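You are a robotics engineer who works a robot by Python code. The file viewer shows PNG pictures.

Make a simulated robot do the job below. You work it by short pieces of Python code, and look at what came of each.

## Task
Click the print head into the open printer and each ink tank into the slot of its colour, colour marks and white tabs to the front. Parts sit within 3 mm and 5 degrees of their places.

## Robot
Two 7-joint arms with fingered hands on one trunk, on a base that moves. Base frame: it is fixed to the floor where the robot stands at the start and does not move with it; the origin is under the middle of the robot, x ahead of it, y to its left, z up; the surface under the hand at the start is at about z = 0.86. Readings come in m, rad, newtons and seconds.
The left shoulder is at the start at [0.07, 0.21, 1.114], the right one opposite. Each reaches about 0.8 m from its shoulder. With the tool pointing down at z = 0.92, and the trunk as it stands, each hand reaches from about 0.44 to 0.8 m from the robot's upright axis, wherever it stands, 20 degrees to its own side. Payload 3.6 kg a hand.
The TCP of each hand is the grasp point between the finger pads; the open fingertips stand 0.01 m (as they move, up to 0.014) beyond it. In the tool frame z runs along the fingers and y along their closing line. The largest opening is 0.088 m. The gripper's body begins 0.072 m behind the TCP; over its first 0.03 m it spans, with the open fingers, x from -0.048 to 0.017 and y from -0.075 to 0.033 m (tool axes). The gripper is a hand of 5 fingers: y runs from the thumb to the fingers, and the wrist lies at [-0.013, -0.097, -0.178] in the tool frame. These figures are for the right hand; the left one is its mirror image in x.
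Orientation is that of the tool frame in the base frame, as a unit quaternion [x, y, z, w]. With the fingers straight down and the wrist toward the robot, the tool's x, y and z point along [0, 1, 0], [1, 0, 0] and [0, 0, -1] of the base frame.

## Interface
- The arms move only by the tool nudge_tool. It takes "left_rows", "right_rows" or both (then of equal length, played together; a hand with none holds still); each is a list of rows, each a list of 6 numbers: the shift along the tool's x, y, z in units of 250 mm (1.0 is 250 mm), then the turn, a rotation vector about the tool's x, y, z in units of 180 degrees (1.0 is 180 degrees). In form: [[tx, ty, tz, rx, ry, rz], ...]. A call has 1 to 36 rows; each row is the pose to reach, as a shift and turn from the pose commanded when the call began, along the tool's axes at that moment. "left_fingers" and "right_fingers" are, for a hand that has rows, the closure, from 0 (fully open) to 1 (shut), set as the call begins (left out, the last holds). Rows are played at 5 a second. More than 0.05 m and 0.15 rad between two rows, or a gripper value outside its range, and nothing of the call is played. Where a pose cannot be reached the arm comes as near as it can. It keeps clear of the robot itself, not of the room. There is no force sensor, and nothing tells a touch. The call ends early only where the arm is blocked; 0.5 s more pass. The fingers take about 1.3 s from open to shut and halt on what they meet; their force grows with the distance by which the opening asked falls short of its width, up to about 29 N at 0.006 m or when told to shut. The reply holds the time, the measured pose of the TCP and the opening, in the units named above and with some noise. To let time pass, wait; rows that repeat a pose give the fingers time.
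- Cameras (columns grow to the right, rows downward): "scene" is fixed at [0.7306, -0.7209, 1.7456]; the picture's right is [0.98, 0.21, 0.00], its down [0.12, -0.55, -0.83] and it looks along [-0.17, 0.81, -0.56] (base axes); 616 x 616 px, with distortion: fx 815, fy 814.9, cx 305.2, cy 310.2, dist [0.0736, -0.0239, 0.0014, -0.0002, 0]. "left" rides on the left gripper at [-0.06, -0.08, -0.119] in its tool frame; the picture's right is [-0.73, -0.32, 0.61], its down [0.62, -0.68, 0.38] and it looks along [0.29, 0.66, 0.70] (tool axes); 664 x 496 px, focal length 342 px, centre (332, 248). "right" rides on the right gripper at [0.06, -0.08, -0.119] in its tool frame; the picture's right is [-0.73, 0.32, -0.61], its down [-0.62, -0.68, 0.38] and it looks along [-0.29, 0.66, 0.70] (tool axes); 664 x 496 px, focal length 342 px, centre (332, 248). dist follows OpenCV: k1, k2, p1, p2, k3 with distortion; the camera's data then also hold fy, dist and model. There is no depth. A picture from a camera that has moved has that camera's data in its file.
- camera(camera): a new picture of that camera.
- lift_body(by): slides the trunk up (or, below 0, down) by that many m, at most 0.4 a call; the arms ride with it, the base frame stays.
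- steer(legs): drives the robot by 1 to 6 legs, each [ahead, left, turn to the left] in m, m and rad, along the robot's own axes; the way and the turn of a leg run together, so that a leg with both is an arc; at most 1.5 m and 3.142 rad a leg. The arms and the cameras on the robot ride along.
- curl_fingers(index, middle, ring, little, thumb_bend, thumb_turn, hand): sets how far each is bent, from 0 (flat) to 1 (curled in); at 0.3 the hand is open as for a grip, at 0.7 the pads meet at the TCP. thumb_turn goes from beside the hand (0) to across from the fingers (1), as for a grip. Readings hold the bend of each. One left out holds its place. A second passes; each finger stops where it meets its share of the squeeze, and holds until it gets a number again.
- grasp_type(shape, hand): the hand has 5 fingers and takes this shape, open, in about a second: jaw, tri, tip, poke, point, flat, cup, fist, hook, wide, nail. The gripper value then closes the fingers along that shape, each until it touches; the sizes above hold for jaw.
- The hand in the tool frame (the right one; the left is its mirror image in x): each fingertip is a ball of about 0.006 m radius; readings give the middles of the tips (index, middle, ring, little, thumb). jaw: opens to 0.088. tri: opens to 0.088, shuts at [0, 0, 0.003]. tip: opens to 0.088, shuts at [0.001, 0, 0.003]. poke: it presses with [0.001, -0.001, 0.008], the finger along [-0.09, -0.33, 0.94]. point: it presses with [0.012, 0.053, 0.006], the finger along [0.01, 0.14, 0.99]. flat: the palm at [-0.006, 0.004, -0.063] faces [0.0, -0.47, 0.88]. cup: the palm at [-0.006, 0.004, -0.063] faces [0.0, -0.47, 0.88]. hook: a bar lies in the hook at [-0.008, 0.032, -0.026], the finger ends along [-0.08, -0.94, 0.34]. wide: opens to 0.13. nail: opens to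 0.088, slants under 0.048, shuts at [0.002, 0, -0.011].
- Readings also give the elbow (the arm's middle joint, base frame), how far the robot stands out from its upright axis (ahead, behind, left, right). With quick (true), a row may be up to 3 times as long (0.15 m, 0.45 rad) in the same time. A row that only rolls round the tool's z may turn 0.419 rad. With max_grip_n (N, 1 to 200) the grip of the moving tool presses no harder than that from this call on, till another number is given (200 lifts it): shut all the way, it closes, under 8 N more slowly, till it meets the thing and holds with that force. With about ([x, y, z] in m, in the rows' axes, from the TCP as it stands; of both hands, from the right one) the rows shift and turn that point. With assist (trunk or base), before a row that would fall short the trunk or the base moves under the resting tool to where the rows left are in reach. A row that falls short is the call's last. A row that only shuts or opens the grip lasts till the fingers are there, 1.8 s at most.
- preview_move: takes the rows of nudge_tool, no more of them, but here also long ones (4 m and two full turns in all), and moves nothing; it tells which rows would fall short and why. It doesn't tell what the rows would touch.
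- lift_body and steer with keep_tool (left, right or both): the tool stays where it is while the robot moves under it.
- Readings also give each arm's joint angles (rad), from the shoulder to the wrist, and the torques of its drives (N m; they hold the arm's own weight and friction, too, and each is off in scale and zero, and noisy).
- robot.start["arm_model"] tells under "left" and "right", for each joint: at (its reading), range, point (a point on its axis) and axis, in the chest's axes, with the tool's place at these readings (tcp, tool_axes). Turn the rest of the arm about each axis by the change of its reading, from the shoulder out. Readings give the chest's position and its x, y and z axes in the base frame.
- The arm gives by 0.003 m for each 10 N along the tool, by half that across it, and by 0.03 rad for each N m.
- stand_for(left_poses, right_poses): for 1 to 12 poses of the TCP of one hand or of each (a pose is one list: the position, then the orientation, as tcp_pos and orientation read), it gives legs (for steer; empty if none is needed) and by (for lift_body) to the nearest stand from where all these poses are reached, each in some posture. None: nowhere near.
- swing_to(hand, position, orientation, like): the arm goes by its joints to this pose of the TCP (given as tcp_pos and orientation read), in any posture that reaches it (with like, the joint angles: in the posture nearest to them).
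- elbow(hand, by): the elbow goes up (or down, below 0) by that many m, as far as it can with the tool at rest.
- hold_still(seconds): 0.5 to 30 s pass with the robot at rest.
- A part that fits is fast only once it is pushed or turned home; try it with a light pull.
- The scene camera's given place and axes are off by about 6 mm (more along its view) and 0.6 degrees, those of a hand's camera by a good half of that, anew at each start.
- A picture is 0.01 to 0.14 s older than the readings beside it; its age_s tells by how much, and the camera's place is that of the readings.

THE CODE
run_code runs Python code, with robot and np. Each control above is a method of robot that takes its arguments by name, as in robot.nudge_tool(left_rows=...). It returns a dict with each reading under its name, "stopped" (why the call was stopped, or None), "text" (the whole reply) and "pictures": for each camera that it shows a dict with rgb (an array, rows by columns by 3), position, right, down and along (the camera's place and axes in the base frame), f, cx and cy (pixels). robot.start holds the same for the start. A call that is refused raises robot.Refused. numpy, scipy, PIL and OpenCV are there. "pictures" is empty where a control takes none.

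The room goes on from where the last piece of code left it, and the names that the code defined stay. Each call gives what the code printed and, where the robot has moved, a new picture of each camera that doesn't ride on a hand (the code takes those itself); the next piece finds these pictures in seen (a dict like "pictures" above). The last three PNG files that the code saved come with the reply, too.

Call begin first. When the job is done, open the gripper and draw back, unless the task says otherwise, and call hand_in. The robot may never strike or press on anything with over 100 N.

Request:
begin()

```text
The code runs in /workdir/runs/start0.
time_s: 0.0
left_tcp_pos: [0.3956, 0.3618, 1.2148]
left_orientation: [0.707, 0.707, -0.001, -0.001]
left_gripper_width: 0.0875
left_shape: jaw
left_bend: [0.3, 0.3, 0.3, 0.3, 0.3, 0.97]
left_fingertips: [[-0.0057, 0.049, 0.0014], [0.0082, 0.0496, 0.0032], [0.0228, 0.0499, 0.0005], [0.0352, 0.0483, -0.0159], [-0.0007, -0.0502, 0.001]]
left_joint angles: [0.288, 2.063, 0.337, 1.902, 1.99, -1.37, 0.459]
left_joint torques: [3.06, 9.96, 3.85, -1.73, -0.4, 0.56, 0.07]
left_elbow: [0.0487, 0.4748, 1.2704]
right_tcp_pos: [0.4484, -0.0424, 1.2427]
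right_orientation: [0.708, 0.707, -0.001, 0.0]
right_gripper_width: 0.0877
right_shape: jaw
right_bend: [0.3, 0.3, 0.3, 0.3, 0.3, 0.97]
right_fingertips: [[0.0049, 0.0491, 0.0015], [-0.0085, 0.05, 0.0027], [-0.0232, 0.05, 0.0004], [-0.036, 0.0479, -0.0152], [0.0007, -0.05, 0.0011]]
right_joint angles: [2.646, 0.424, -1.885, 1.679, -1.192, 1.41, -1.979]
right_joint torques: [6.95, 0.15, 4.04, -3.01, -0.3, -0.36, -0.04]
right_elbow: [0.2163, -0.3114, 1.363]
trunk travel left (down, up): [-0.65, 0.29]
robot x, y, heading: [0.0017, 0.0012, -0.002]
stands out: [0.512, 0.267, 0.554, 0.379]
chest position: [0.0016, 0.0016, 1.1137]
chest axes: [[1.0, 0.0, -0.0017], [0.0, 1.0, -0.0011], [0.0017, 0.0011, 1.0]]
at 0 s; pictures: scene
```

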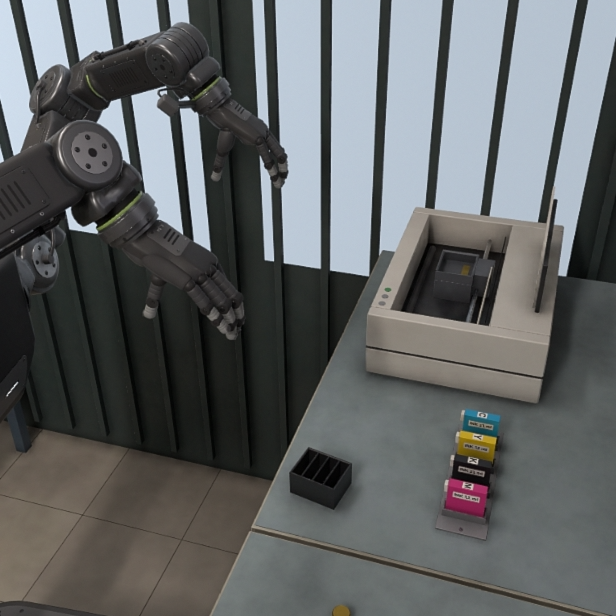

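```python
import numpy as np, cv2
from PIL import Image
print(robot.start.keys())
print(robot.start['arm_model'])
for c in ['scene','left','right']:
    r=robot.camera(camera=c)
    p=r['pictures'][c]
    print({k:v for k,v in p.items() if k!='rgb'})
    if c=='scene':
        im=Image.fromarray(p['rgb']); S0=p
        im.crop((260,170,616,616)).resize((356*3,446*3),Image.BICUBIC).save('scene.png')
    else: Image.fromarray(p['rgb']).save(c+'.png')
print(r['text'])
```

```text
dict_keys(['stopped', 'text', 'time_s', 'left_tcp_pos', 'left_orientation', 'left_gripper_width', 'left_shape', 'left_bend', 'left_fingertips', 'left_joint angles', 'left_joint torques', 'left_elbow', 'right_tcp_pos', 'right_orientation', 'right_gripper_width', 'right_shape', 'right_bend', 'right_fingertips', 'right_joint angles', 'right_joint torques', 'right_elbow', 'trunk travel left (down, up)', 'robot x, y, heading', 'stands out', 'chest position', 'chest axes', 'pictures', 'arm_model'])
{'left': {'at': [0.28763, 2.06246, 0.33685, 1.90276, 1.99002, -1.36991, 0.45955], 'range': [[-1.15192, 2.96706], [-0.40143, 2.56563], [-2.56563, 2.56563], [0.03491, 2.51327], [-2.86234, 2.86234], [-1.41372, 1.41372], [-3.00197, 3.00197]], 'point': [[0.0681, 0.1412, 0.0004], [0.0681, 0.2091, 0.0005], [0.0557, 0.2902, 0.0422], [0.0507, 0.4748, 0.1555], [0.1313, 0.457, 0.2078], [0.2937, 0.3708, 0.2812], [0.327, 0.3709, 0.2373]], 'axis': [[0.0, -1.0, -0.0011], [0.9585, -0.0003, 0.2853], [0.1347, -0.8811, -0.4534], [0.5541, 0.4463, -0.7027], [-0.8205, 0.4352, -0.3706], [-0.3538, -0.8959, -0.2688], [-0.6037, -0.0008, 0.7972]], 'slides': [False, False, False, False, False, False, False], 'tcp': [0.3911, 0.3584, 0.1036], 'tool_axes': [[0.0002, 1.0, 0.0011], [1.0, -0.0002, 0.0024], [0.0024, 0.0011, -1.0]]}, 'right': {'at':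 [2.64644, 0.42394, -1.8853, 1.67848, -1.19241, 1.41058, -1.97973], 'range': [[-1.15192, 2.96706], [-0.40143, 2.56563], [-2.56563, 2.56563], [0.03491, 2.51327], [-2.86234, 2.86234], [-1.41372, 1.41372], [-3.00197, 3.00197]], 'point': [[0.0681, -0.1436, 0.0001], [0.0681, -0.2115, 0.0], [0.1078, -0.2494, 0.0739], [0.2139, -0.3127, 0.252], [0.2659, -0.2375, 0.2862], [0.3468, -0.0581, 0.3083], [0.38, -0.058, 0.2645]], 'axis': [[0.0, -1.0, -0.0011], [0.8807, 0.0005, -0.4736], [0.4317, -0.4122, 0.8023], [-0.7773, 0.2813, 0.5628], [0.4087, 0.9058, 0.1116], [-0.7317, 0.3983, -0.5532], [0.6038, 0.002, -0.7971]], 'slides': [False, False, False, False, False, False, False], 'tcp': [0.4441, -0.0451, 0.1307], 'tool_axes': [[-0.0006, 1.0, 0.002], [1.0, 0.0006, 0.0025], [0.0025, 0.002, -1.0]]}}
{'position': array([ 0.7306, -0.7209,  1.7456]), 'right': array([0.9775, 0.211 , 0.    ]), 'down': array([ 0.1186, -0.5493, -0.8271]), 'along': array([-0.1745,  0.8085, -0.562 ]), 'f': 815.0, 'cx': 305.2, 'cy': 310.2, 'fy': 814.9, 'dist': array([ 0.0736, -0.0239,  0.0014, -0.0002,  0.    ]), 'model': 'radial', 'age_s': 0.078}
{'position': array([0.3137, 0.3008, 1.3353]), 'right': array([-0.3238, -0.7266, -0.606 ]), 'down': array([-0.6826,  0.6229, -0.3822]), 'along': array([ 0.6551,  0.2899, -0.6977]), 'f': 341.8, 'cx': 332.0, 'cy': 248.0, 'age_s': 0.039}
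{'position': array([0.3684, 0.0167, 1.3628]), 'right': array([ 0.3244, -0.725 ,  0.6075]), 'down': array([-0.6801, -0.6252, -0.3829]), 'along': array([ 0.6573, -0.289 , -0.6959]), 'f': 341.8, 'cx': 332.0, 'cy': 248.0, 'age_s': 0.037}
taken
at 0 s; pictures: scene.png, left.png, right.png
```

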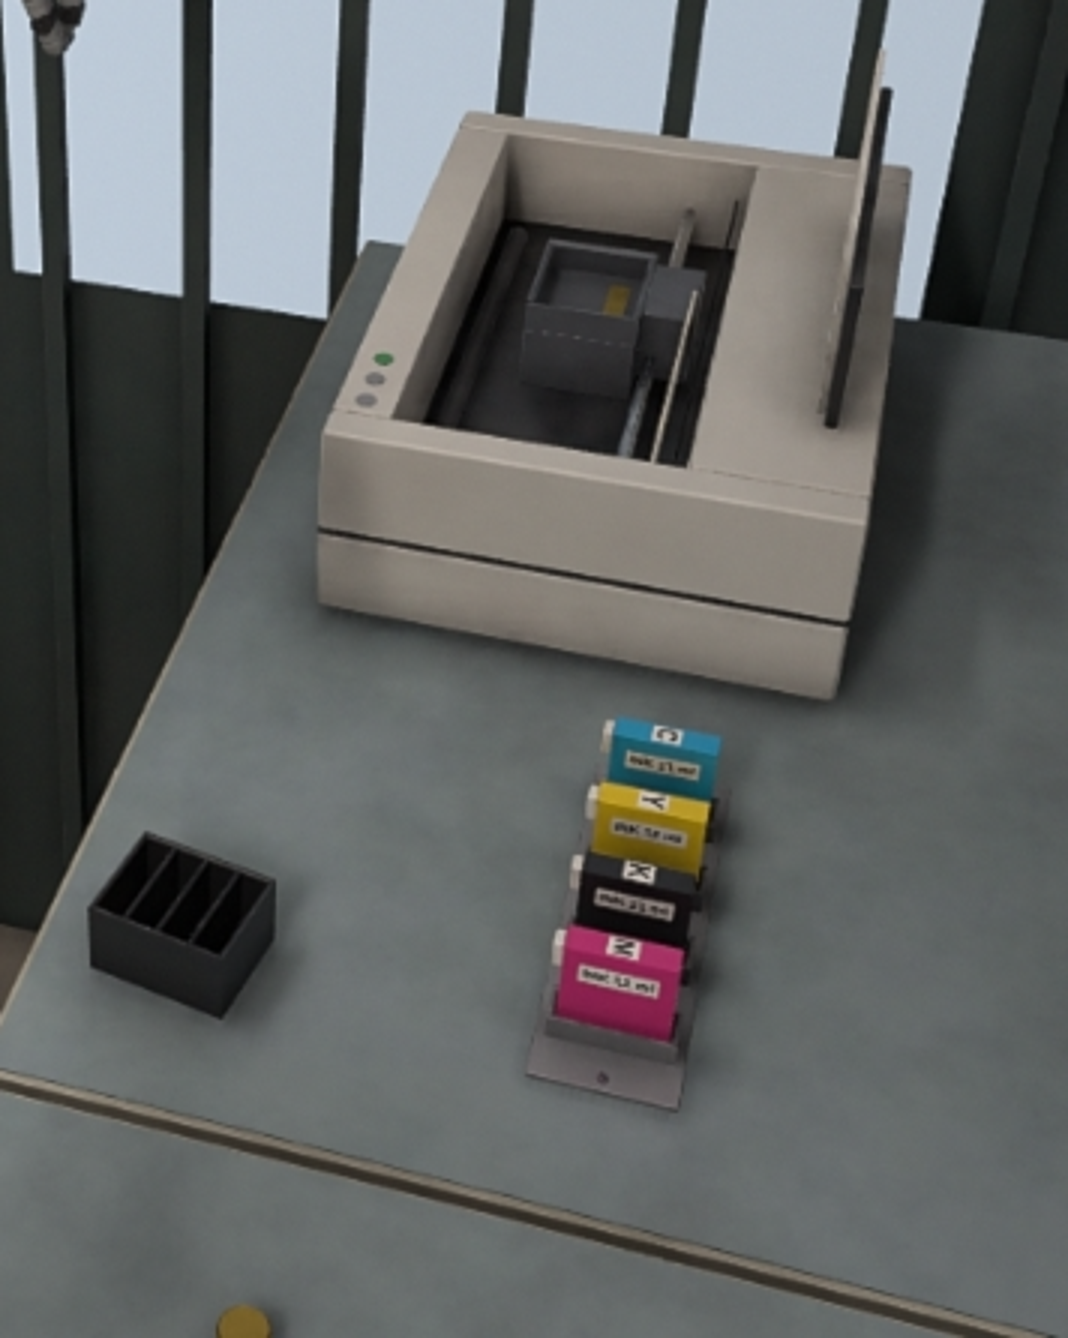

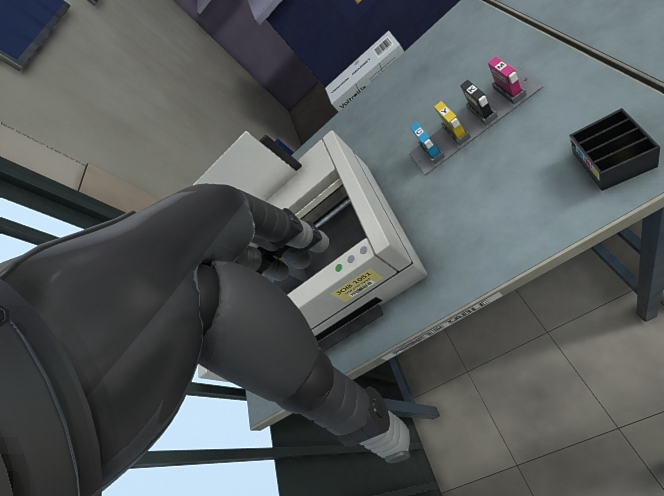

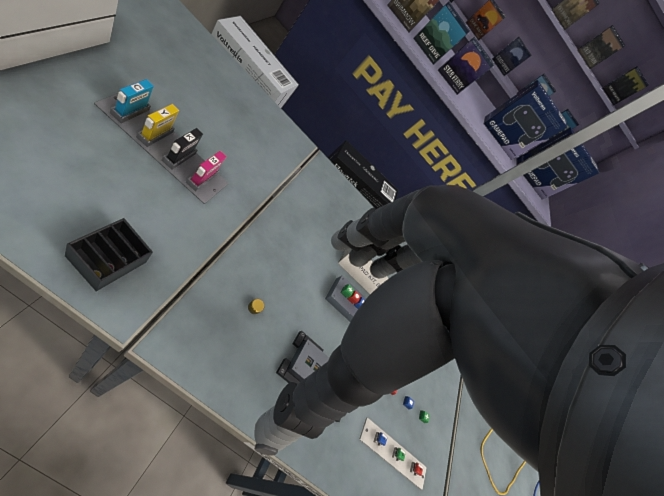

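```python
from scipy.spatial.transform import Rotation as Rot
np.set_printoptions(precision=4,suppress=True,linewidth=160)
def ray(p,u,v):
    if 'dist' in p:
        K=np.array([[p['f'],0,p['cx']],[0,p.get('fy',p['f']),p['cy']],[0,0,1]])
        x,y=cv2.undistortPoints(np.array([[[u,v]]],float),K,np.array(p['dist']))[0,0]
    else: x,y=(u-p['cx'])/p['f'],(v-p['cy'])/p['f']
    d=x*np.array(p['right'])+y*np.array(p['down'])+np.array(p['along'])
    return np.array(p['position']),d/np.linalg.norm(d)
def onz(p,u,v,z):
    o,d=ray(p,u,v); return o+d*(z-o[2])/d[2]
def proj(p,X):
    X=np.atleast_2d(X)-p['position']
    c=np.stack([X@p['right'],X@p['down'],X@p['along']],1)
    x=c[:,0]/c[:,2];y=c[:,1]/c[:,2]
    if 'dist' in p:
        k1,k2,p1,p2,k3=p['dist'];r2=x*x+y*y;f=1+k1*r2+k2*r2*r2
        x,y=x*f+2*p1*x*y+p2*(r2+2*x*x),y*f+p1*(r2+2*y*y)+2*p2*x*y
    return np.stack([x*p['f']+p['cx'],y*p['f']+p['cy']],1)
def tri(obs):
    A=np.zeros((3,3));b=np.zeros(3)
    for p,u,v in obs:
        o,d=ray(p,u,v);M=np.eye(3)-np.outer(d,d);A+=M;b+=M@o
    X=np.linalg.solve(A,b)
    return X,[np.round(proj(p,X)[0]-[u,v],1).tolist() for p,u,v in obs]
def cam(c):
    r=robot.camera(camera=c); p=r['pictures'][c]; p['rd']={k:v for k,v in r.items() if k not in('pictures','text')}
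    return p
def crop(p,box,s,name,gamma=1.0,grid=True):
    from PIL import ImageDraw
    a=p['rgb'] if isinstance(p,dict) else p
    if gamma!=1: a=(255*(a/255.)**gamma).astype(np.uint8)
    x0,y0,x1,y1=box
    im=Image.fromarray(a).crop(box).resize((int((x1-x0)*s),int((y1-y0)*s)),Image.BICUBIC)
    if grid:
        d=ImageDraw.Draw(im); st=10 if s>=5 else 20 if s>=2.5 else 50
        for x in range((x0//st+1)*st,x1,st):
            X=(x-x0+.5)*s; d.line([X,0,X,8],fill=(255,255,0)); d.text((X+2,8),str(x),fill=(255,255,0))
        for y in range((y0//st+1)*st,y1,st):
            Y=(y-y0+.5)*s; d.line([0,Y,8,Y],fill=(255,255,0)); d.text((10,Y-5),str(y),fill=(255,255,0))
    if name: im.save(name)
    return im
L0=cam('left');R0=cam('right')
crop(L0,(550,90,664,204),8,'a.png',0.6)
crop(R0,(50,200,170,310),8,'b.png',0.6)
def sc(x,y): return 260+x/3-.33,170+y/3-.33
for n,q in dict(h1=(90,967),h2=(222,1017),h3=(275,935),pl=(319,603),pr=(835,699),st1=(528,1074),st2=(680,1108)).items(): print(n,onz(S0,*sc(*q),0.86))
print('M',tri([(S0,*sc(622,946)),(L0,503,67),(R0,213,161)]))
print('C',tri([(S0,*sc(667,736)),(L0,419,130),(R0,137,87)]))
print('green',tri([(S0,*sc(384,359)),(L0,339,268)]))
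```

```text
h1 [0.5326 0.0897 0.86  ]
h2 [0.6008 0.0722 0.86  ]
h3 [0.6166 0.1292 0.86  ]
pl [0.5987 0.3923 0.86  ]
pr [0.8877 0.3694 0.86  ]
st1 [0.7445 0.069  0.86  ]
st2 [0.813  0.0645 0.86  ]
M (array([0.7712, 0.0893, 0.9156]), [[-6.7, 6.6], [-3.8, -1.5], [-0.3, -4.2]])
C (array([0.7882, 0.2392, 0.916 ]), [[-4.8, 5.3], [-2.2, 0.1], [1.0, -4.8]])
green (array([0.6158, 0.457 , 0.9827]), [[-3.1, 3.6], [-5.4, -1.9]])
at 0 s; pictures: a.png, b.png
```

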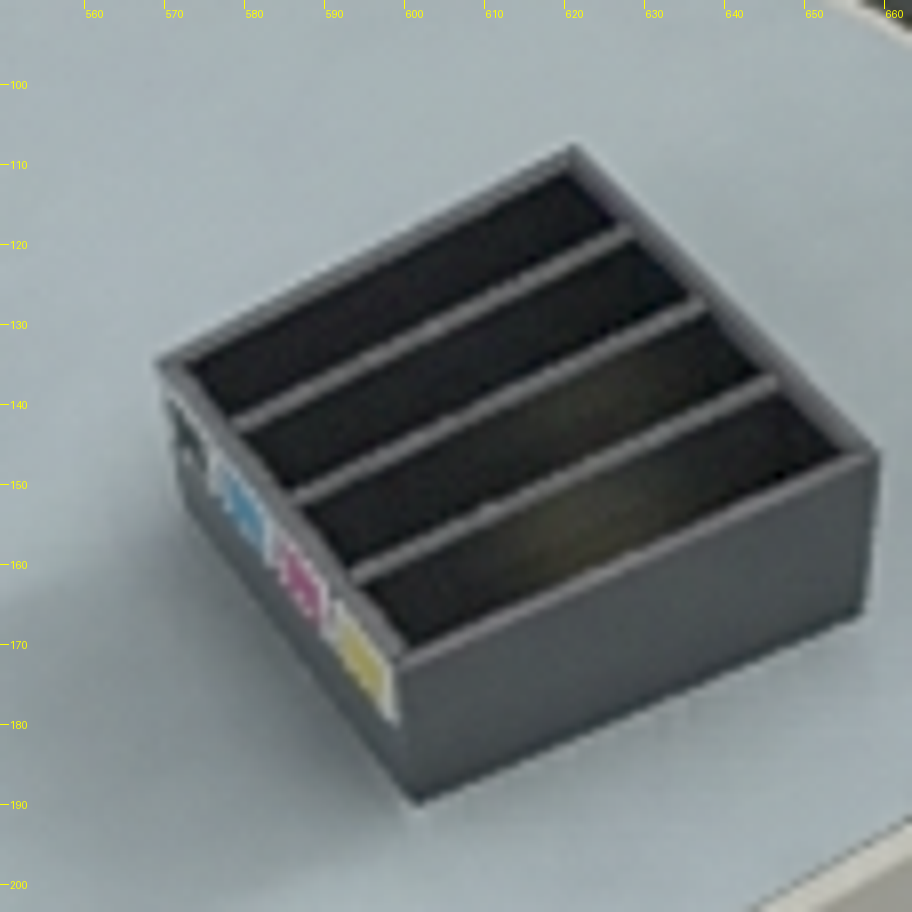

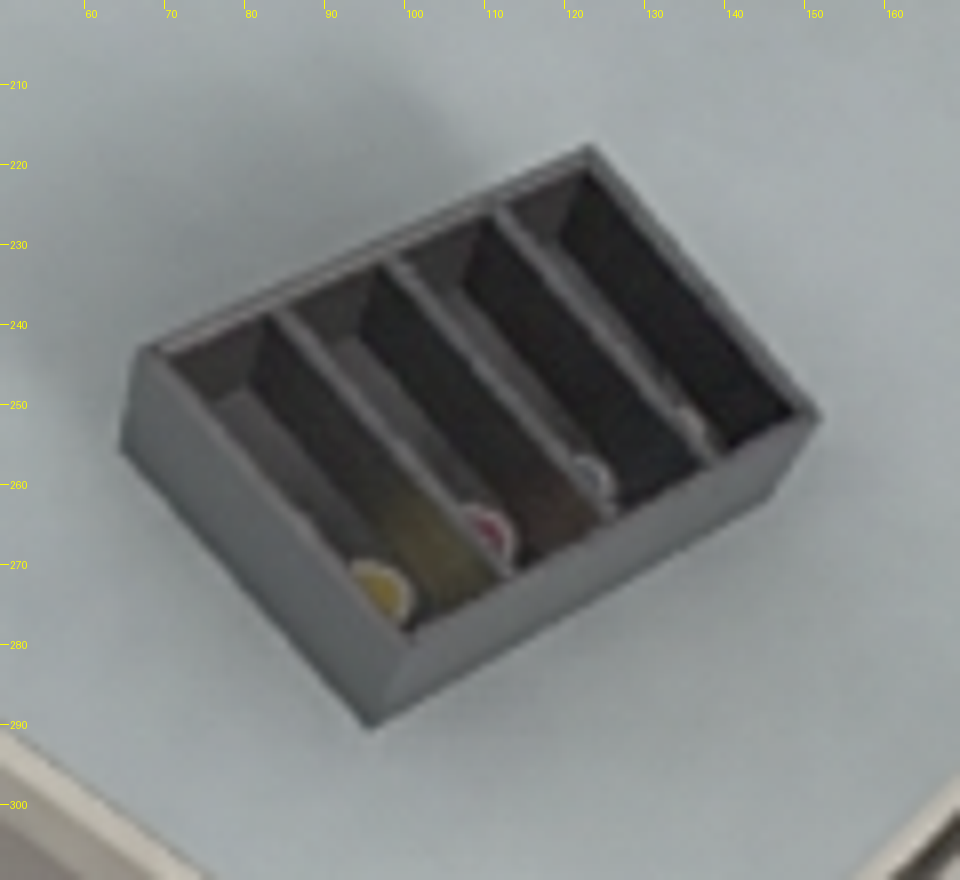

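```python
import time,datetime
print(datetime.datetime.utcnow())
rs=[robot.camera(camera='left') for i in range(6)]
for k in ['left_tcp_pos','left_orientation','robot x, y, heading','chest position']:
    a=np.array([r[k] for r in rs]); print(k,a.mean(0),a.std(0))
print([r['time_s'] for r in rs])
print(np.array([r['pictures']['left']['position'] for r in rs]))
print(np.array([r['pictures']['left']['along'] for r in rs]))
R_DOWN=np.array([[0,1,0],[1,0,0],[0,0,-1]],float)
def Rd(yaw,pitch=0,roll=0):
    # pitch>0: fingers tilt forward (wrist lower)
    return Rot.from_euler('z',yaw,degrees=True).as_matrix()@Rot.from_euler('y',-pitch,degrees=True).as_matrix()@Rot.from_euler('x',roll,degrees=True).as_matrix()@R_DOWN
def Q(R): return Rot.from_matrix(R).as_quat().tolist()
def pose(p,R): return list(map(float,p))+Q(R)
print('carr',onz(S0,*sc(590,280),0.975), onz(S0,*sc(590,280),0.96))
P=[pose([.575,.11,.89],Rd(-104)),pose([.575,.11,1.05],Rd(-104)),pose([.72,.56,1.06],Rd(-4.5)),pose([.72,.56,.97],Rd(-4.5)),pose([.775,.09,.91],Rd(-4.5)),pose([.79,.24,.91],Rd(-4.5)),pose([.775,.09,1.05],Rd(-4.5))]
print(robot.stand_for(left_poses=P)['text'])
print(robot.stand_for(left_poses=P[:2])['text'])
print(robot.stand_for(left_poses=P[2:])['text'])
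```

```text
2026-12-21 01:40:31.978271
Traceback (most recent call last):
  File "code3", line 6, in <module>
    a=np.array([r[k] for r in rs]); print(k,a.mean(0),a.std(0))
                ~^^^
KeyError: 'left_tcp_pos'
at 0 s; pictures: none, as the robot has not moved
```

```python
print(rs[0].keys())
print(np.array([r['pictures']['left']['position'] for r in rs]))
print(np.array([r['pictures']['left']['along'] for r in rs]))
rs=[robot.hold_still(seconds=0.5) for i in range(6)]
for k in ['left_tcp_pos','left_orientation','robot x, y, heading','chest position','left_joint torques']:
    a=np.array([r[k] for r in rs]); print(k,a.mean(0),a.std(0))
print([r['time_s'] for r in rs])
R_DOWN=np.array([[0,1,0],[1,0,0],[0,0,-1]],float)
def Rd(yaw,pitch=0,roll=0):
    # pitch>0: fingers tilt forward (wrist lower)
    return Rot.from_euler('z',yaw,degrees=True).as_matrix()@Rot.from_euler('y',-pitch,degrees=True).as_matrix()@Rot.from_euler('x',roll,degrees=True).as_matrix()@R_DOWN
def Q(R): return Rot.from_matrix(R).as_quat().tolist()
def pose(p,R): return list(map(float,p))+Q(R)
print('carr',onz(S0,*sc(590,280),0.975), onz(S0,*sc(590,280),0.96))
P=[pose([.575,.11,.89],Rd(-104)),pose([.575,.11,1.05],Rd(-104)),pose([.72,.56,1.06],Rd(-4.5)),pose([.72,.56,.97],Rd(-4.5)),pose([.775,.09,.91],Rd(-4.5)),pose([.79,.24,.91],Rd(-4.5)),pose([.775,.09,1.05],Rd(-4.5))]
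print(robot.stand_for(left_poses=P)['text'])
print(robot.stand_for(left_poses=P[:2])['text'])
print(robot.stand_for(left_poses=P[2:])['text'])
```

```text
dict_keys(['stopped', 'text', 'taken', 'pictures'])
[[0.3137 0.3008 1.3353]
 [0.3137 0.3008 1.3353]
 [0.3137 0.3008 1.3353]
 [0.3137 0.3008 1.3353]
 [0.3137 0.3008 1.3353]
 [0.3137 0.3008 1.3353]]
[[ 0.6551  0.2899 -0.6977]
 [ 0.6551  0.2899 -0.6977]
 [ 0.6551  0.2899 -0.6977]
 [ 0.6551  0.2899 -0.6977]
 [ 0.6551  0.2899 -0.6977]
 [ 0.6551  0.2899 -0.6977]]
left_tcp_pos [0.3948 0.3602 1.2161] [0. 0. 0.]
left_orientation [ 0.707  0.707 -0.001 -0.001] [0. 0. 0. 0.]
robot x, y, heading [ 0.0017  0.0012 -0.002 ] [0. 0. 0.]
chest position [0.0016 0.0016 1.1137] [0. 0. 0.]
left_joint torques [ 3.1833  9.6433  4.13   -1.8283 -0.4167  0.5217  0.0617] [0.1524 0.1066 0.1513 0.1082 0.0298 0.0227 0.0121]
[0.5, 1.0, 1.5, 2.0, 2.5, 3.1]
carr [0.7298 0.5969 0.975 ] [0.7298 0.6226 0.96  ]
legs: [[0.225, 0.075, 0.0]]
by: 0.0
legs: [[0.075, 0.0, 0.0]]
by: 0.0
legs: [[0.225, 0.075, 0.0]]
by: 0.0
at 3 s; pictures: scene
```

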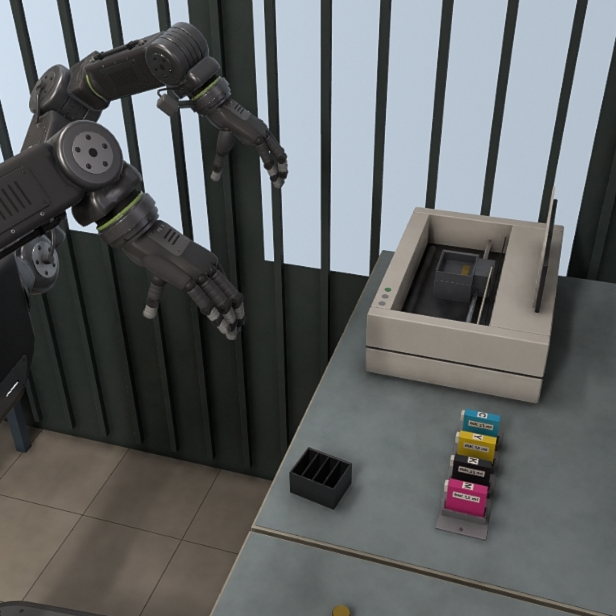

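```python
C={}; LAST={}
def meas(r,h): return np.array(r[h+'_tcp_pos']),Rot.from_quat(r[h+'_orientation']).as_matrix()
def sync(r=None,hands=('left','right')):
    r=r or robot.hold_still(seconds=0.5)
    for h in hands: C[h]=meas(r,h)
    LAST['r']=r
    return r
def mkrows(h,wps,step=0.03,astep=0.1,start=None):
    p0,R0_=C[h]; rows=[]; pa,Ra=start or (p0,R0_)
    for p,R in wps:
        p=np.array(p,float); R=Ra if R is None else R
        rv=Rot.from_matrix(Ra.T@R).as_rotvec()
        n=max(1,int(np.ceil(max(np.linalg.norm(p-pa)/step,np.linalg.norm(rv)/astep)-1e-6)))
        for i in range(1,n+1):
            t=i/n; pi=pa+(p-pa)*t; Ri=Ra@Rot.from_rotvec(rv*t).as_matrix()
            rows.append(list(map(float,np.r_[R0_.T@(pi-p0)/0.25,Rot.from_matrix(R0_.T@Ri).as_rotvec()/np.pi])))
        pa,Ra=p,R
    return rows,(pa,Ra)
def report(r,h):
    p,R=meas(r,h)
    e=p-C[h][0]; a=np.degrees(Rot.from_matrix(R@C[h][1].T).as_rotvec())
    print(f"[{h} t={r['time_s']}] tcp",p,'err mm',np.round(e*1e3,1),'deg',np.round(a,2),'w',r[h+'_gripper_width'],'stop',r['stopped'])
def go(h,p=None,R=None,step=0.03,astep=0.1,fing=None,wps=None,hold=1,quiet=False,**kw):
    if wps is None: wps=[(C[h][0] if p is None else p,R)]
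    rows,end=mkrows(h,wps,step,astep)
    rows+= [rows[-1]]*hold
    assert len(rows)<=36,len(rows)
    a={h+'_rows':rows}
    if fing is not None: a[h+'_fingers']=fing
    r=robot.nudge_tool(**a,**kw); LAST['r']=r
    C[h]=end
    if not quiet or r['stopped']: report(r,h)
    if r['stopped']:
        print(r['text'][:600]); C[h]=meas(r,h)
    return r
def prev(h,wps,step=0.04,astep=0.14):
    rows,_=mkrows(h,wps,step,astep)
    if len(rows)>36: rows,_=mkrows(h,wps,step*3,astep*3)
    r=robot.preview_move(**{h+'_rows':rows}); print(r['text']); return r
r=robot.lift_body(by=0.12); sync(r); print(r['text'])
prev('right',[([0.36,-0.33,1.25],Rd(0))])
```

```text
time_s: 4.9
left_tcp_pos: [0.3954, 0.3603, 1.3343]
left_orientation: [0.707, 0.707, -0.001, -0.001]
left_gripper_width: 0.0875
left_shape: jaw
left_bend: [0.3, 0.3, 0.3, 0.3, 0.3, 0.97]
left_fingertips: [[-0.0057, 0.049, 0.0014], [0.0082, 0.0496, 0.0032], [0.0228, 0.0499, 0.0005], [0.0352, 0.0483, -0.0159], [-0.0007, -0.0502, 0.001]]
left_joint angles: [0.283, 2.063, 0.342, 1.899, 1.991, -1.372, 0.459]
left_joint torques: [2.81, 10.21, 4.37, -2.18, -0.34, 0.48, 0.0]
left_elbow: [0.0525, 0.4758, 1.3895]
right_tcp_pos: [0.4476, -0.0412, 1.3632]
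right_orientation: [0.707, 0.707, -0.002, 0.001]
right_gripper_width: 0.0877
right_shape: jaw
right_bend: [0.3, 0.3, 0.3, 0.3, 0.3, 0.97]
right_fingertips: [[0.0049, 0.0491, 0.0015], [-0.0085, 0.05, 0.0027], [-0.0232, 0.05, 0.0004], [-0.036, 0.0479, -0.0152], [0.0007, -0.05, 0.0011]]
right_joint angles: [2.646, 0.422, -1.885, 1.674, -1.192, 1.414, -1.983]
right_joint torques: [6.69, 0.45, 3.75, -3.23, -0.23, -0.22, -0.09]
right_elbow: [0.2146, -0.3101, 1.4832]
trunk travel left (down, up): [-0.77, 0.17]
robot x, y, heading: [0.0017, 0.0012, -0.002]
stands out: [0.513, 0.267, 0.554, 0.378]
chest position: [0.0015, 0.0006, 1.2326]
chest axes: [[1.0, 0.0, -0.0015], [0.0, 1.0, -0.0011], [0.0015, 0.0011, 1.0]]
right hand would fall short: row 7, 8, 9 (row 7: joint 1, 6 at its end (1 is at the shoulder); short by 0.022 m and 0.0 rad; another posture of the arm reaches the last pose; with assist the robot looks for a place from which the rows are in reach)
right fingertips at the last pose, as now bent (base frame): [[0.409, -0.327, 1.247], [0.41, -0.341, 1.246], [0.41, -0.355, 1.249], [0.408, -0.368, 1.265], [0.31, -0.332, 1.248]]
at 5 s; pictures: scene
```

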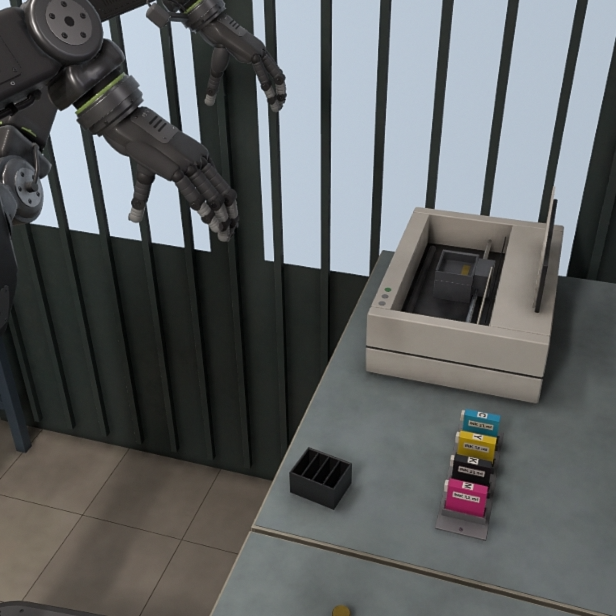

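```python
from scipy.optimize import least_squares
AM=robot.start['arm_model']
def fk(h,q,full=False):
    m=AM[h]; R=np.eye(3); t=np.zeros(3); pts=[]
    for i in range(7):
        a=np.array(m['axis'][i]); a/=np.linalg.norm(a); c=np.array(m['point'][i])
        pts.append(R@c+t)
        Ri=Rot.from_rotvec(a*(q[i]-m['at'][i])).as_matrix()
        t=t+R@(c-Ri@c); R=R@Ri
    p=R@np.array(m['tcp'])+t; Rt=R@np.array(m['tool_axes']).T
    return (p,Rt,pts) if full else (p,Rt)
def fkw(r,h):
    p,R=fk(h,r[h+'_joint angles']); A=np.array(r['chest axes']).T
    return A@p+r['chest position'],A@R
for h in C: print(fkw(r,h)[0],r[h+'_tcp_pos'])
def ik(h,p,R,chest,q0=None,head=0):
    rg=np.array(AM[h]['range']); mid=rg.mean(1); half=(rg[:,1]-rg[:,0])/2
    A=Rot.from_euler('z',head).as_matrix()
    pc=A.T@(np.array(p)-chest); Rc=A.T@R
    if q0 is None: q0=AM['left']['at'] if h=='left' else [0.3,1.5,-0.3,1.5,-1.9,1.0,-0.4]
    def f(q):
        a,b=fk(h,q); return np.r_[(a-pc)*100,Rot.from_matrix(b@Rc.T).as_rotvec()*30,0.05*((q-mid)/half)**3]
    s=least_squares(f,np.clip(q0,rg[:,0]+.01,rg[:,1]-.01),bounds=(rg[:,0],rg[:,1]))
    return s.x,np.linalg.norm(s.fun[:6])/100,np.minimum(s.x-rg[:,0],rg[:,1]-s.x).min()
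T=[([.575,.11,.89],Rd(-104)),([.575,.11,1.08],Rd(-104)),([.73,.59,1.08],Rd(-4.5)),([.73,.59,.97],Rd(-4.5)),([.775,.09,.91],Rd(-4.5)),([.79,.24,.91],Rd(-4.5)),([.775,.09,1.0],Rd(-4.5))]
for ch in [(0.2,0.1,1.23),(0.2,0.2,1.23),(0.2,0.15,1.3),(0.15,0.15,1.23)]:
    print(ch)
    for p,R in T:
        q,e,mg=ik('left',p,R,np.array(ch)); print('  ',p,np.round(q,2),round(e,4),round(mg,2))
print(ik('right',[.36,-.36,1.1],Rd(0),np.array([0,0,1.23])))
```

```text
[0.3931 0.3591 1.336 ] [0.3954, 0.3603, 1.3343]
[ 0.4462 -0.0446  1.3633] [0.4476, -0.0412, 1.3632]
(0.2, 0.1, 1.23)
   [0.575, 0.11, 0.89] [-1.15  2.57  0.64  2.13  2.44 -0.24 -1.23] 0.0759 0.0
   [0.575, 0.11, 1.08] [-1.08  2.54  1.09  2.05  2.33 -0.71 -0.79] 0.0 0.03
   [0.73, 0.59, 1.08] [ 1.47  1.42 -1.37  1.51  1.54 -1.03  0.02] 0.0 0.39
   [0.73, 0.59, 0.97] [ 0.93  1.37 -1.07  1.48  1.46 -0.79  0.  ] 0.0 0.63
   [0.775, 0.09, 0.91] [-1.15  2.57  0.8   1.99  0.82 -0.69  1.75] 0.1433 0.0
   [0.79, 0.24, 0.91] [-1.15  2.57  0.6   1.82  0.8  -0.55  1.71] 0.0561 0.0
   [0.775, 0.09, 1.0] [-1.15  2.57  0.98  1.95  1.02 -0.83  1.57] 0.1028 0.0
(0.2, 0.2, 1.23)
   [0.575, 0.11, 0.89] [-1.15  2.57  0.77  2.2   2.12 -0.23 -0.82] 0.147 0.0
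   [0.575, 0.11, 1.08] [-1.15  2.57  1.23  2.1   2.16 -0.62 -0.57] 0.0692 0.0
   [0.73, 0.59, 1.08] [-0.53  2.01  0.33  1.79  1.62 -0.66  0.45] 0.0 0.56
   [0.73, 0.59, 0.97] [ 1.06  1.33 -1.23  1.76  1.15 -0.84  0.46] 0.0 0.58
   [0.775, 0.09, 0.91] [-1.15  2.57  0.89  2.04  0.85 -0.7   1.77] 0.2158 0.0
   [0.79, 0.24, 0.91] [-1.15  2.57  0.74  1.92  0.83 -0.65  1.72] 0.1154 0.0
   [0.775, 0.09, 1.0] [-1.15  2.57  1.05  2.01  1.01 -0.82  1.63] 0.1798 0.0
(0.2, 0.15, 1.3)
   [0.575, 0.11, 0.89] [ 0.98  0.45 -1.57  1.68  1.42 -0.85 -0.72] 0.0 0.57
   [0.575, 0.11, 1.08] [-1.15  2.57  1.    2.12  2.18 -0.49 -0.73] 0.0488 0.0
   [0.73, 0.59, 1.08] [ 1.15  1.39 -1.23  1.66  1.35 -0.88  0.23] 0.0 0.54
   [0.73, 0.59, 0.97] [ 0.74  1.28 -1.02  1.54  1.21 -0.68  0.23] 0.0 0.74
   [0.775, 0.09, 0.91] [-1.15  2.57  0.73  2.03  0.7  -0.62  1.88] 0.2171 0.0
   [0.79, 0.24, 0.91] [-1.15  2.57  0.55  1.9   0.62 -0.53  1.9 ] 0.13 0.0
   [0.775, 0.09, 1.0] [-1.15  2.57  0.88  2.01  0.88 -0.73  1.72] 0.1692 0.0
(0.15, 0.15, 1.23)
   [0.575, 0.11, 0.89] [-1.15  2.57  0.72  2.06  2.46 -0.29 -1.21] 0.122 0.0
   [0.575, 0.11, 1.08] [-1.15  2.57  1.17  1.93  2.32 -0.73 -0.82] 0.0424 0.0
   [0.73, 0.59, 1.08] [-0.77  2.09  0.47  1.45  1.95 -0.63  0.07] 0.0 0.38
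   [0.73, 0.59, 0.97] [ 1.14  1.21 -1.25  1.41  1.35 -0.82  0.15] 0.0 0.59
   [0.775, 0.09, 0.91] [-1.15  2.57  0.84  1.93  0.87 -0.64  1.69] 0.1971 0.0
   [0.79, 0.24, 0.91] [-1.15  2.57  0.68  1.77  0.9  -0.54  1.6 ] 0.1085 0.0
   [0.775, 0.09, 1.0] [-1.15  2.57  1.    1.89  1.04 -0.76  1.52] 0.1597 0.0
(array([ 0.6797,  2.0681, -0.6965,  2.4518, -1.7282,  0.7836, -2.3871]), np.float64(1.9302055733521175e-06), np.float64(0.06149739232317186))
at 5 s; pictures: none, as the robot has not moved
```

```python
QL=[0.9,0.8,-1.2,1.5,1.2,-0.8,0.2]
def bestik(h,p,R,chest,head=0,n=12):
    rg=np.array(AM[h]['range']); rng=np.random.default_rng(0); out=[]
    for i in range(n):
        q0=rg[:,0]+(rg[:,1]-rg[:,0])*(0.15+0.7*rng.random(7))
        q,e,mg=ik(h,p,R,np.array(chest),q0,head)
        if e<1e-3: out.append((mg,q))
    return sorted(out,key=lambda x:-x[0])
for ch in [(0.2,0.1,1.23),(0.2,0.2,1.23),(0.2,0.15,1.3),(0.15,0.15,1.23)]:
    print(ch)
    for p,R in T:
        q,e,mg=ik('left',p,R,np.array(ch),QL); print('  ',p,np.round(q,2),round(e,4),round(mg,2),fk('left',q,True)[2][3]+ch)
for mg,q in bestik('right',[.40,-.36,1.1],Rd(0),[0,0,1.23]): print(round(mg,2),np.round(q,2),fk('right',q,True)[2][3])
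```

```text
(0.2, 0.1, 1.23)
   [0.575, 0.11, 0.89] [ 1.15  0.64 -1.61  1.9   1.56 -0.88 -0.69] 0.0 0.54 [0.5085 0.4695 1.1238]
   [0.575, 0.11, 1.08] [ 1.69  0.68 -1.61  2.05  1.99 -0.98 -0.55] 0.0 0.43 [0.5227 0.4802 1.2596]
   [0.73, 0.59, 1.08] [ 1.47  1.42 -1.37  1.51  1.54 -1.03  0.02] 0.0 0.39 [0.3431 0.6079 1.2292]
   [0.73, 0.59, 0.97] [ 0.93  1.37 -1.07  1.48  1.46 -0.79  0.  ] 0.0 0.63 [0.3449 0.6049 1.1911]
   [0.775, 0.09, 0.91] [ 1.45  0.26 -1.87  1.49  0.79 -1.07  1.47] 0.0 0.34 [0.5684 0.3622 1.1871]
   [0.79, 0.24, 0.91] [ 1.32  0.68 -1.67  1.63  0.75 -0.99  1.16] 0.0 0.43 [0.5159 0.4795 1.1636]
   [0.775, 0.09, 1.0] [ 1.74  0.27 -1.96  1.59  1.05 -1.07  1.48] 0.0 0.35 [0.5684 0.3642 1.2719]
(0.2, 0.2, 1.23)
   [0.575, 0.11, 0.89] [ 1.18  0.33 -1.63  1.73  1.47 -0.86 -0.51] 0.0 0.55 [0.5441 0.4821 1.1148]
   [0.575, 0.11, 1.08] [ 1.68  0.36 -1.6   1.87  1.9  -0.94 -0.38] 0.0 0.48 [0.5638 0.4899 1.2614]
   [0.73, 0.59, 1.08] [ 1.57  1.37 -1.49  1.79  1.35 -1.05  0.4 ] 0.0 0.37 [0.3581 0.7038 1.2335]
   [0.73, 0.59, 0.97] [ 1.06  1.33 -1.23  1.76  1.15 -0.84  0.46] 0.0 0.58 [0.3593 0.7007 1.1909]
   [0.775, 0.09, 0.91] [ 1.41 -0.05 -1.84  1.19  0.84 -1.11  1.45] 0.0 0.31 [0.5681 0.3667 1.1745]
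   [0.79, 0.24, 0.91] [ 1.41  0.4  -1.8   1.52  0.77 -1.04  1.36] 0.0 0.37 [0.5569 0.5025 1.1777]
   [0.775, 0.09, 1.0] [ 1.7  -0.04 -1.93  1.3   1.12 -1.1   1.47] 0.0 0.31 [0.5722 0.3698 1.2602]
(0.2, 0.15, 1.3)
   [0.575, 0.11, 0.89] [ 0.98  0.45 -1.57  1.68  1.42 -0.85 -0.72] 0.0 0.57 [0.5077 0.4656 1.1388]
   [0.575, 0.11, 1.08] [ 1.5   0.52 -1.64  1.97  1.75 -0.91 -0.46] 0.0 0.51 [0.5481 0.486  1.2806]
   [0.73, 0.59, 1.08] [ 1.15  1.39 -1.23  1.66  1.35 -0.88  0.23] 0.0 0.54 [0.3459 0.6563 1.2772]
   [0.73, 0.59, 0.97] [ 0.74  1.28 -1.02  1.54  1.21 -0.68  0.23] 0.0 0.74 [0.3551 0.6456 1.2279]
   [0.775, 0.09, 0.91] [ 1.18  0.09 -1.71  1.21  0.59 -1.07  1.38] 0.0 0.35 [0.5516 0.3569 1.1799]
   [0.79, 0.24, 0.91] [ 1.11  0.5  -1.58  1.45  0.57 -0.98  1.19] 0.0 0.44 [0.5222 0.4802 1.1753]
   [0.775, 0.09, 1.0] [ 1.52  0.11 -1.9   1.39  0.89 -1.09  1.5 ] 0.0 0.33 [0.575  0.3659 1.2749]
(0.15, 0.15, 1.23)
   [0.575, 0.11, 0.89] [ 1.2   0.43 -1.6   1.63  1.66 -0.9  -0.77] 0.0 0.51 [0.4887 0.461  1.1242]
   [0.575, 0.11, 1.08] [ 1.67  0.47 -1.61  1.77  2.02 -1.01 -0.63] 0.0 0.4 [0.5029 0.4731 1.2587]
   [0.73, 0.59, 1.08] [ 1.59  1.24 -1.52  1.45  1.48 -1.01  0.15] 0.0 0.41 [0.3441 0.6402 1.2353]
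   [0.73, 0.59, 0.97] [ 1.14  1.21 -1.25  1.41  1.35 -0.82  0.15] 0.0 0.59 [0.3449 0.6358 1.1829]
   [0.775, 0.09, 0.91] [ 1.35  0.04 -1.72  1.08  0.83 -1.03  1.23] 0.0 0.38 [0.5176 0.3432 1.1603]
   [0.79, 0.24, 0.91] [ 1.32  0.45 -1.64  1.33  0.82 -0.96  1.07] 0.0 0.45 [0.4978 0.4656 1.1576]
   [0.775, 0.09, 1.0] [ 1.63  0.07 -1.85  1.2   1.1  -1.06  1.27] 0.0 0.35 [0.5259 0.3513 1.2409]
0.18 [ 2.58 -0.22  2.3   2.33 -1.39 -0.86 -2.05] [ 0.246  -0.1665  0.2477]
0.18 [ 2.58 -0.22  2.3   2.33 -1.39 -0.86 -2.05] [ 0.246  -0.1665  0.2477]
0.18 [ 0.38  2.02 -0.43  2.33 -1.74  0.76 -2.35] [ 0.0474 -0.4932  0.1235]
0.18 [ 0.38  2.02 -0.43  2.33 -1.74  0.76 -2.35] [ 0.0474 -0.4932  0.1235]
0.18 [ 0.44  1.97 -0.46  2.33  1.39 -0.82  0.78] [ 0.0463 -0.4997  0.1073]
0.18 [ 0.44  1.97 -0.46  2.33  1.39 -0.82  0.78] [ 0.0463 -0.4996  0.1073]
0.18 [ 0.44  1.97 -0.46  2.33  1.39 -0.82  0.78] [ 0.0463 -0.4996  0.1073]
0.08 [-0.64  1.39  0.91  2.33  1.26 -1.33  0.64] [ 0.0634 -0.5175 -0.0368]
0.08 [-0.64  1.39  0.91  2.33  1.26 -1.33  0.64] [ 0.0634 -0.5175 -0.0368]
at 5 s; pictures: none, as the robot has not moved
```

```python
QR=[0.9,0.8,-1.2,1.5,-1.8,0.8,-1.8]
def swing(h,p,R,q0=None):
    r=LAST['r']
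    q,e,mg=ik(h,p,R,np.array(r['chest position']),q0 or (QL if h=='left' else QR),r['robot x, y, heading'][2])
    print('ik',np.round(q,2),e,mg)
    r=robot.swing_to(hand=h,position=list(map(float,p)),orientation=Q(R),like=list(map(float,q)))
    LAST['r']=r; C[h]=(np.array(p,float),R); report(r,h); print(r[h+'_joint angles'],r[h+'_elbow'])
    return r
r=swing('right',[0.40,-0.40,1.12],Rd(-20))
r=swing('left',[0.46,0.36,1.16],Rd(0))
```

```text
ik [ 0.36  2.09 -0.4   2.31 -1.8   0.89 -2.02] 1.1423024319887791e-06 0.20771586549920995
[right t=9.3] tcp [ 0.3999 -0.4007  1.1202] err mm [-0.1 -0.7  0.2] deg [ 0.07 -0.09 -0.04] w 0.0877 stop None
[0.4, 2.082, -0.428, 2.311, -1.799, 0.901, -2.026] [0.0394, -0.4839, 1.3735]
ik [ 1.87  1.49 -1.53  2.09  1.39 -1.32  0.62] 1.8305400362562987e-06 0.08904406826068545
[left t=12.9] tcp [0.459  0.3604 1.1597] err mm [-1.   0.4 -0.3] deg [-0.16  0.   -0.16] w 0.0875 stop None
[1.696, 1.492, -1.344, 2.096, 1.389, -1.333, 0.621] [0.1212, 0.5143, 1.2451]
at 13 s; pictures: scene
```

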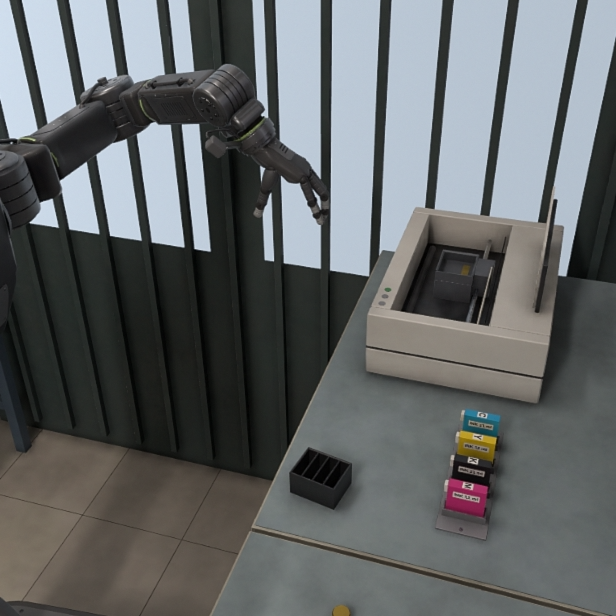

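```python
r=robot.steer(legs=[[0.18,0.10,0]]); print(r['text']); r=sync()
for h in C: print(C[h][0],Rot.from_matrix(C[h][1]@R_DOWN.T).as_rotvec(degrees=True))
L1=cam('left');R1=cam('right')
Image.fromarray(L1['rgb']).save('a.png');Image.fromarray(R1['rgb']).save('b.png')
```

```text
time_s: 14.4
left_tcp_pos: [0.6411, 0.4642, 1.1578]
left_orientation: [0.708, 0.706, -0.004, 0.001]
left_gripper_width: 0.0875
left_shape: jaw
left_bend: [0.3, 0.3, 0.3, 0.3, 0.3, 0.97]
left_fingertips: [[-0.0057, 0.049, 0.0014], [0.0082, 0.0496, 0.0032], [0.0228, 0.0499, 0.0005], [0.0352, 0.0483, -0.0159], [-0.0007, -0.0502, 0.001]]
left_joint angles: [1.7, 1.499, -1.342, 2.105, 1.391, -1.34, 0.623]
left_joint torques: [6.42, 0.99, 5.92, 1.13, -0.38, 0.47, 0.06]
left_elbow: [0.2976, 0.6159, 1.2483]
right_tcp_pos: [0.5803, -0.2953, 1.1198]
right_orientation: [0.819, 0.573, -0.003, 0.001]
right_gripper_width: 0.0877
right_shape: jaw
right_bend: [0.3, 0.3, 0.3, 0.3, 0.3, 0.97]
right_fingertips: [[0.0049, 0.0491, 0.0015], [-0.0085, 0.05, 0.0027], [-0.0232, 0.05, 0.0004], [-0.036, 0.0479, -0.0152], [0.0007, -0.05, 0.0011]]
right_joint angles: [0.408, 2.098, -0.445, 2.321, -1.805, 0.883, -2.018]
right_joint torques: [3.04, 8.27, 5.53, -1.15, -0.14, -0.29, -0.12]
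right_elbow: [0.2144, -0.38, 1.3749]
trunk travel left (down, up): [-0.771, 0.169]
robot x, y, heading: [0.1777, 0.1004, 0.004]
stands out: [0.528, 0.267, 0.584, 0.553]
chest position: [0.1852, 0.1043, 1.2342]
chest axes: [[1.0, 0.0, -0.0073], [-0.0001, 1.0, -0.0038], [0.0073, 0.0038, 1.0]]
[0.6392 0.4621 1.1584] [0.     0.1621 0.    ]
[ 0.5796 -0.2984  1.1191] [ -0.0814   0.2442 -20.1098]
at 15 s; pictures: scene, a.png, b.png
```

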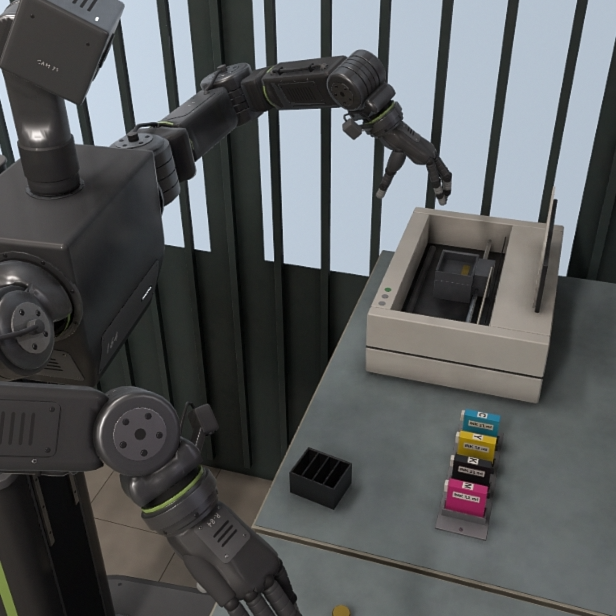

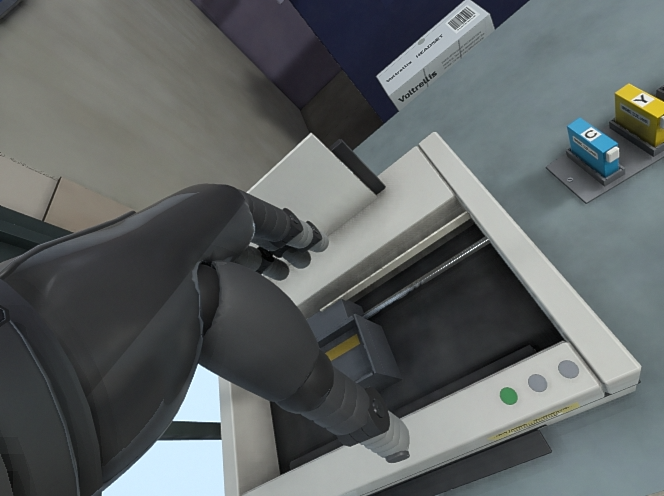

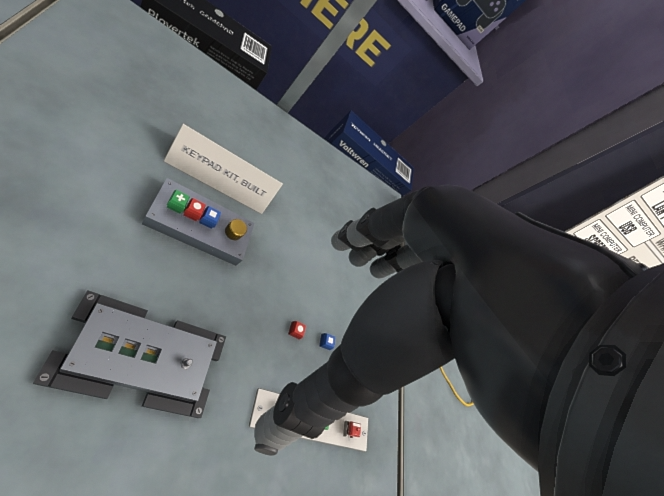

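```python
V={}
def snap(name,h='left',save=None):
    r=robot.hold_still(seconds=0.5); LAST['r']=r
    p=cam(h); p['rd']=r; p['cmd']=(C[h][0].copy(),C[h][1].copy()); p['h']=h; V[name]=p
    if save: Image.fromarray(p['rgb']).save(save)
    return p
go('left',[0.70,0.60,1.10],Rd(0)); snap('c1',save='a.png')
go('left',[0.72,0.66,1.07],Rd(0)); snap('c2',save='b.png')
go('left',[0.66,0.60,1.06],Rd(-20)); snap('c3',save='c.png')
```

```text
[left t=16.8] tcp [0.6984 0.6008 1.1012] err mm [-1.6  0.8  1.2] deg [-0.16  0.    0.  ] w 0.0875 stop None
[left t=18.4] tcp [0.7176 0.6603 1.0713] err mm [-2.4  0.3  1.3] deg [-0.32  0.16 -0.16] w 0.0875 stop None
[left t=20.3] tcp [0.6594 0.5998 1.062 ] err mm [-0.6 -0.2  2. ] deg [0.09 0.07 0.05] w 0.0875 stop None
at 21 s; pictures: scene, a.png, b.png, c.png
```

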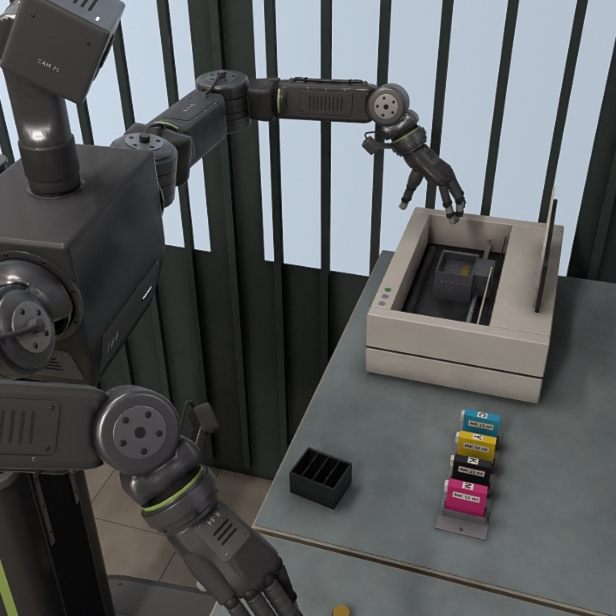

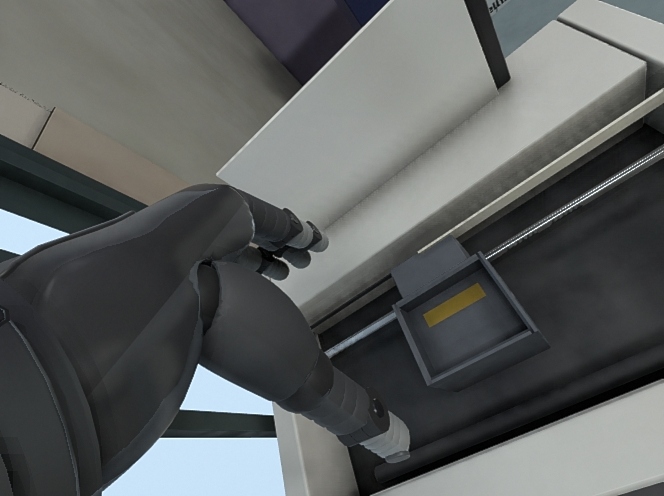

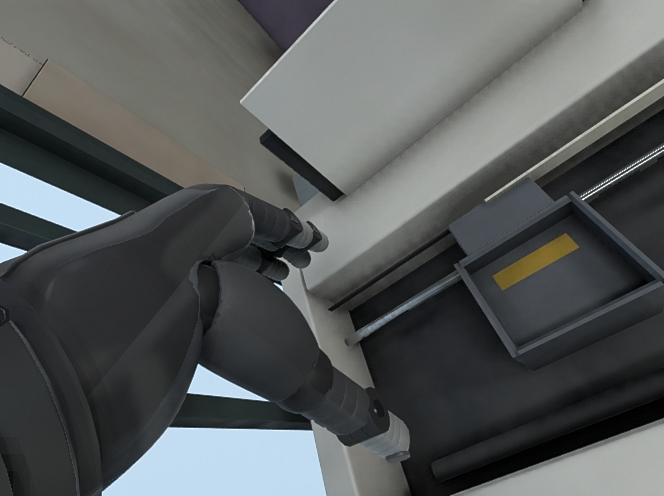

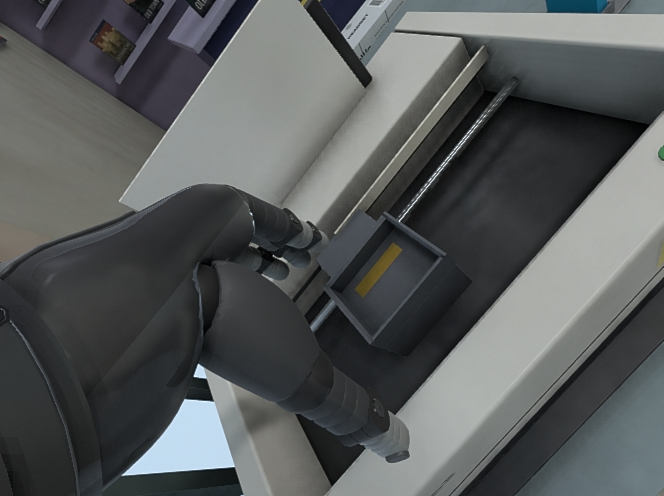

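```python
crop(V['c1'],(380,225,560,400),6,'a.png',0.6)
crop(V['c2'],(440,170,664,380),5,'b.png',0.6)
crop(V['c3'],(310,195,480,365),6,'c.png',0.6)
```

```text
at 21 s; pictures: a.png, b.png, c.png
```

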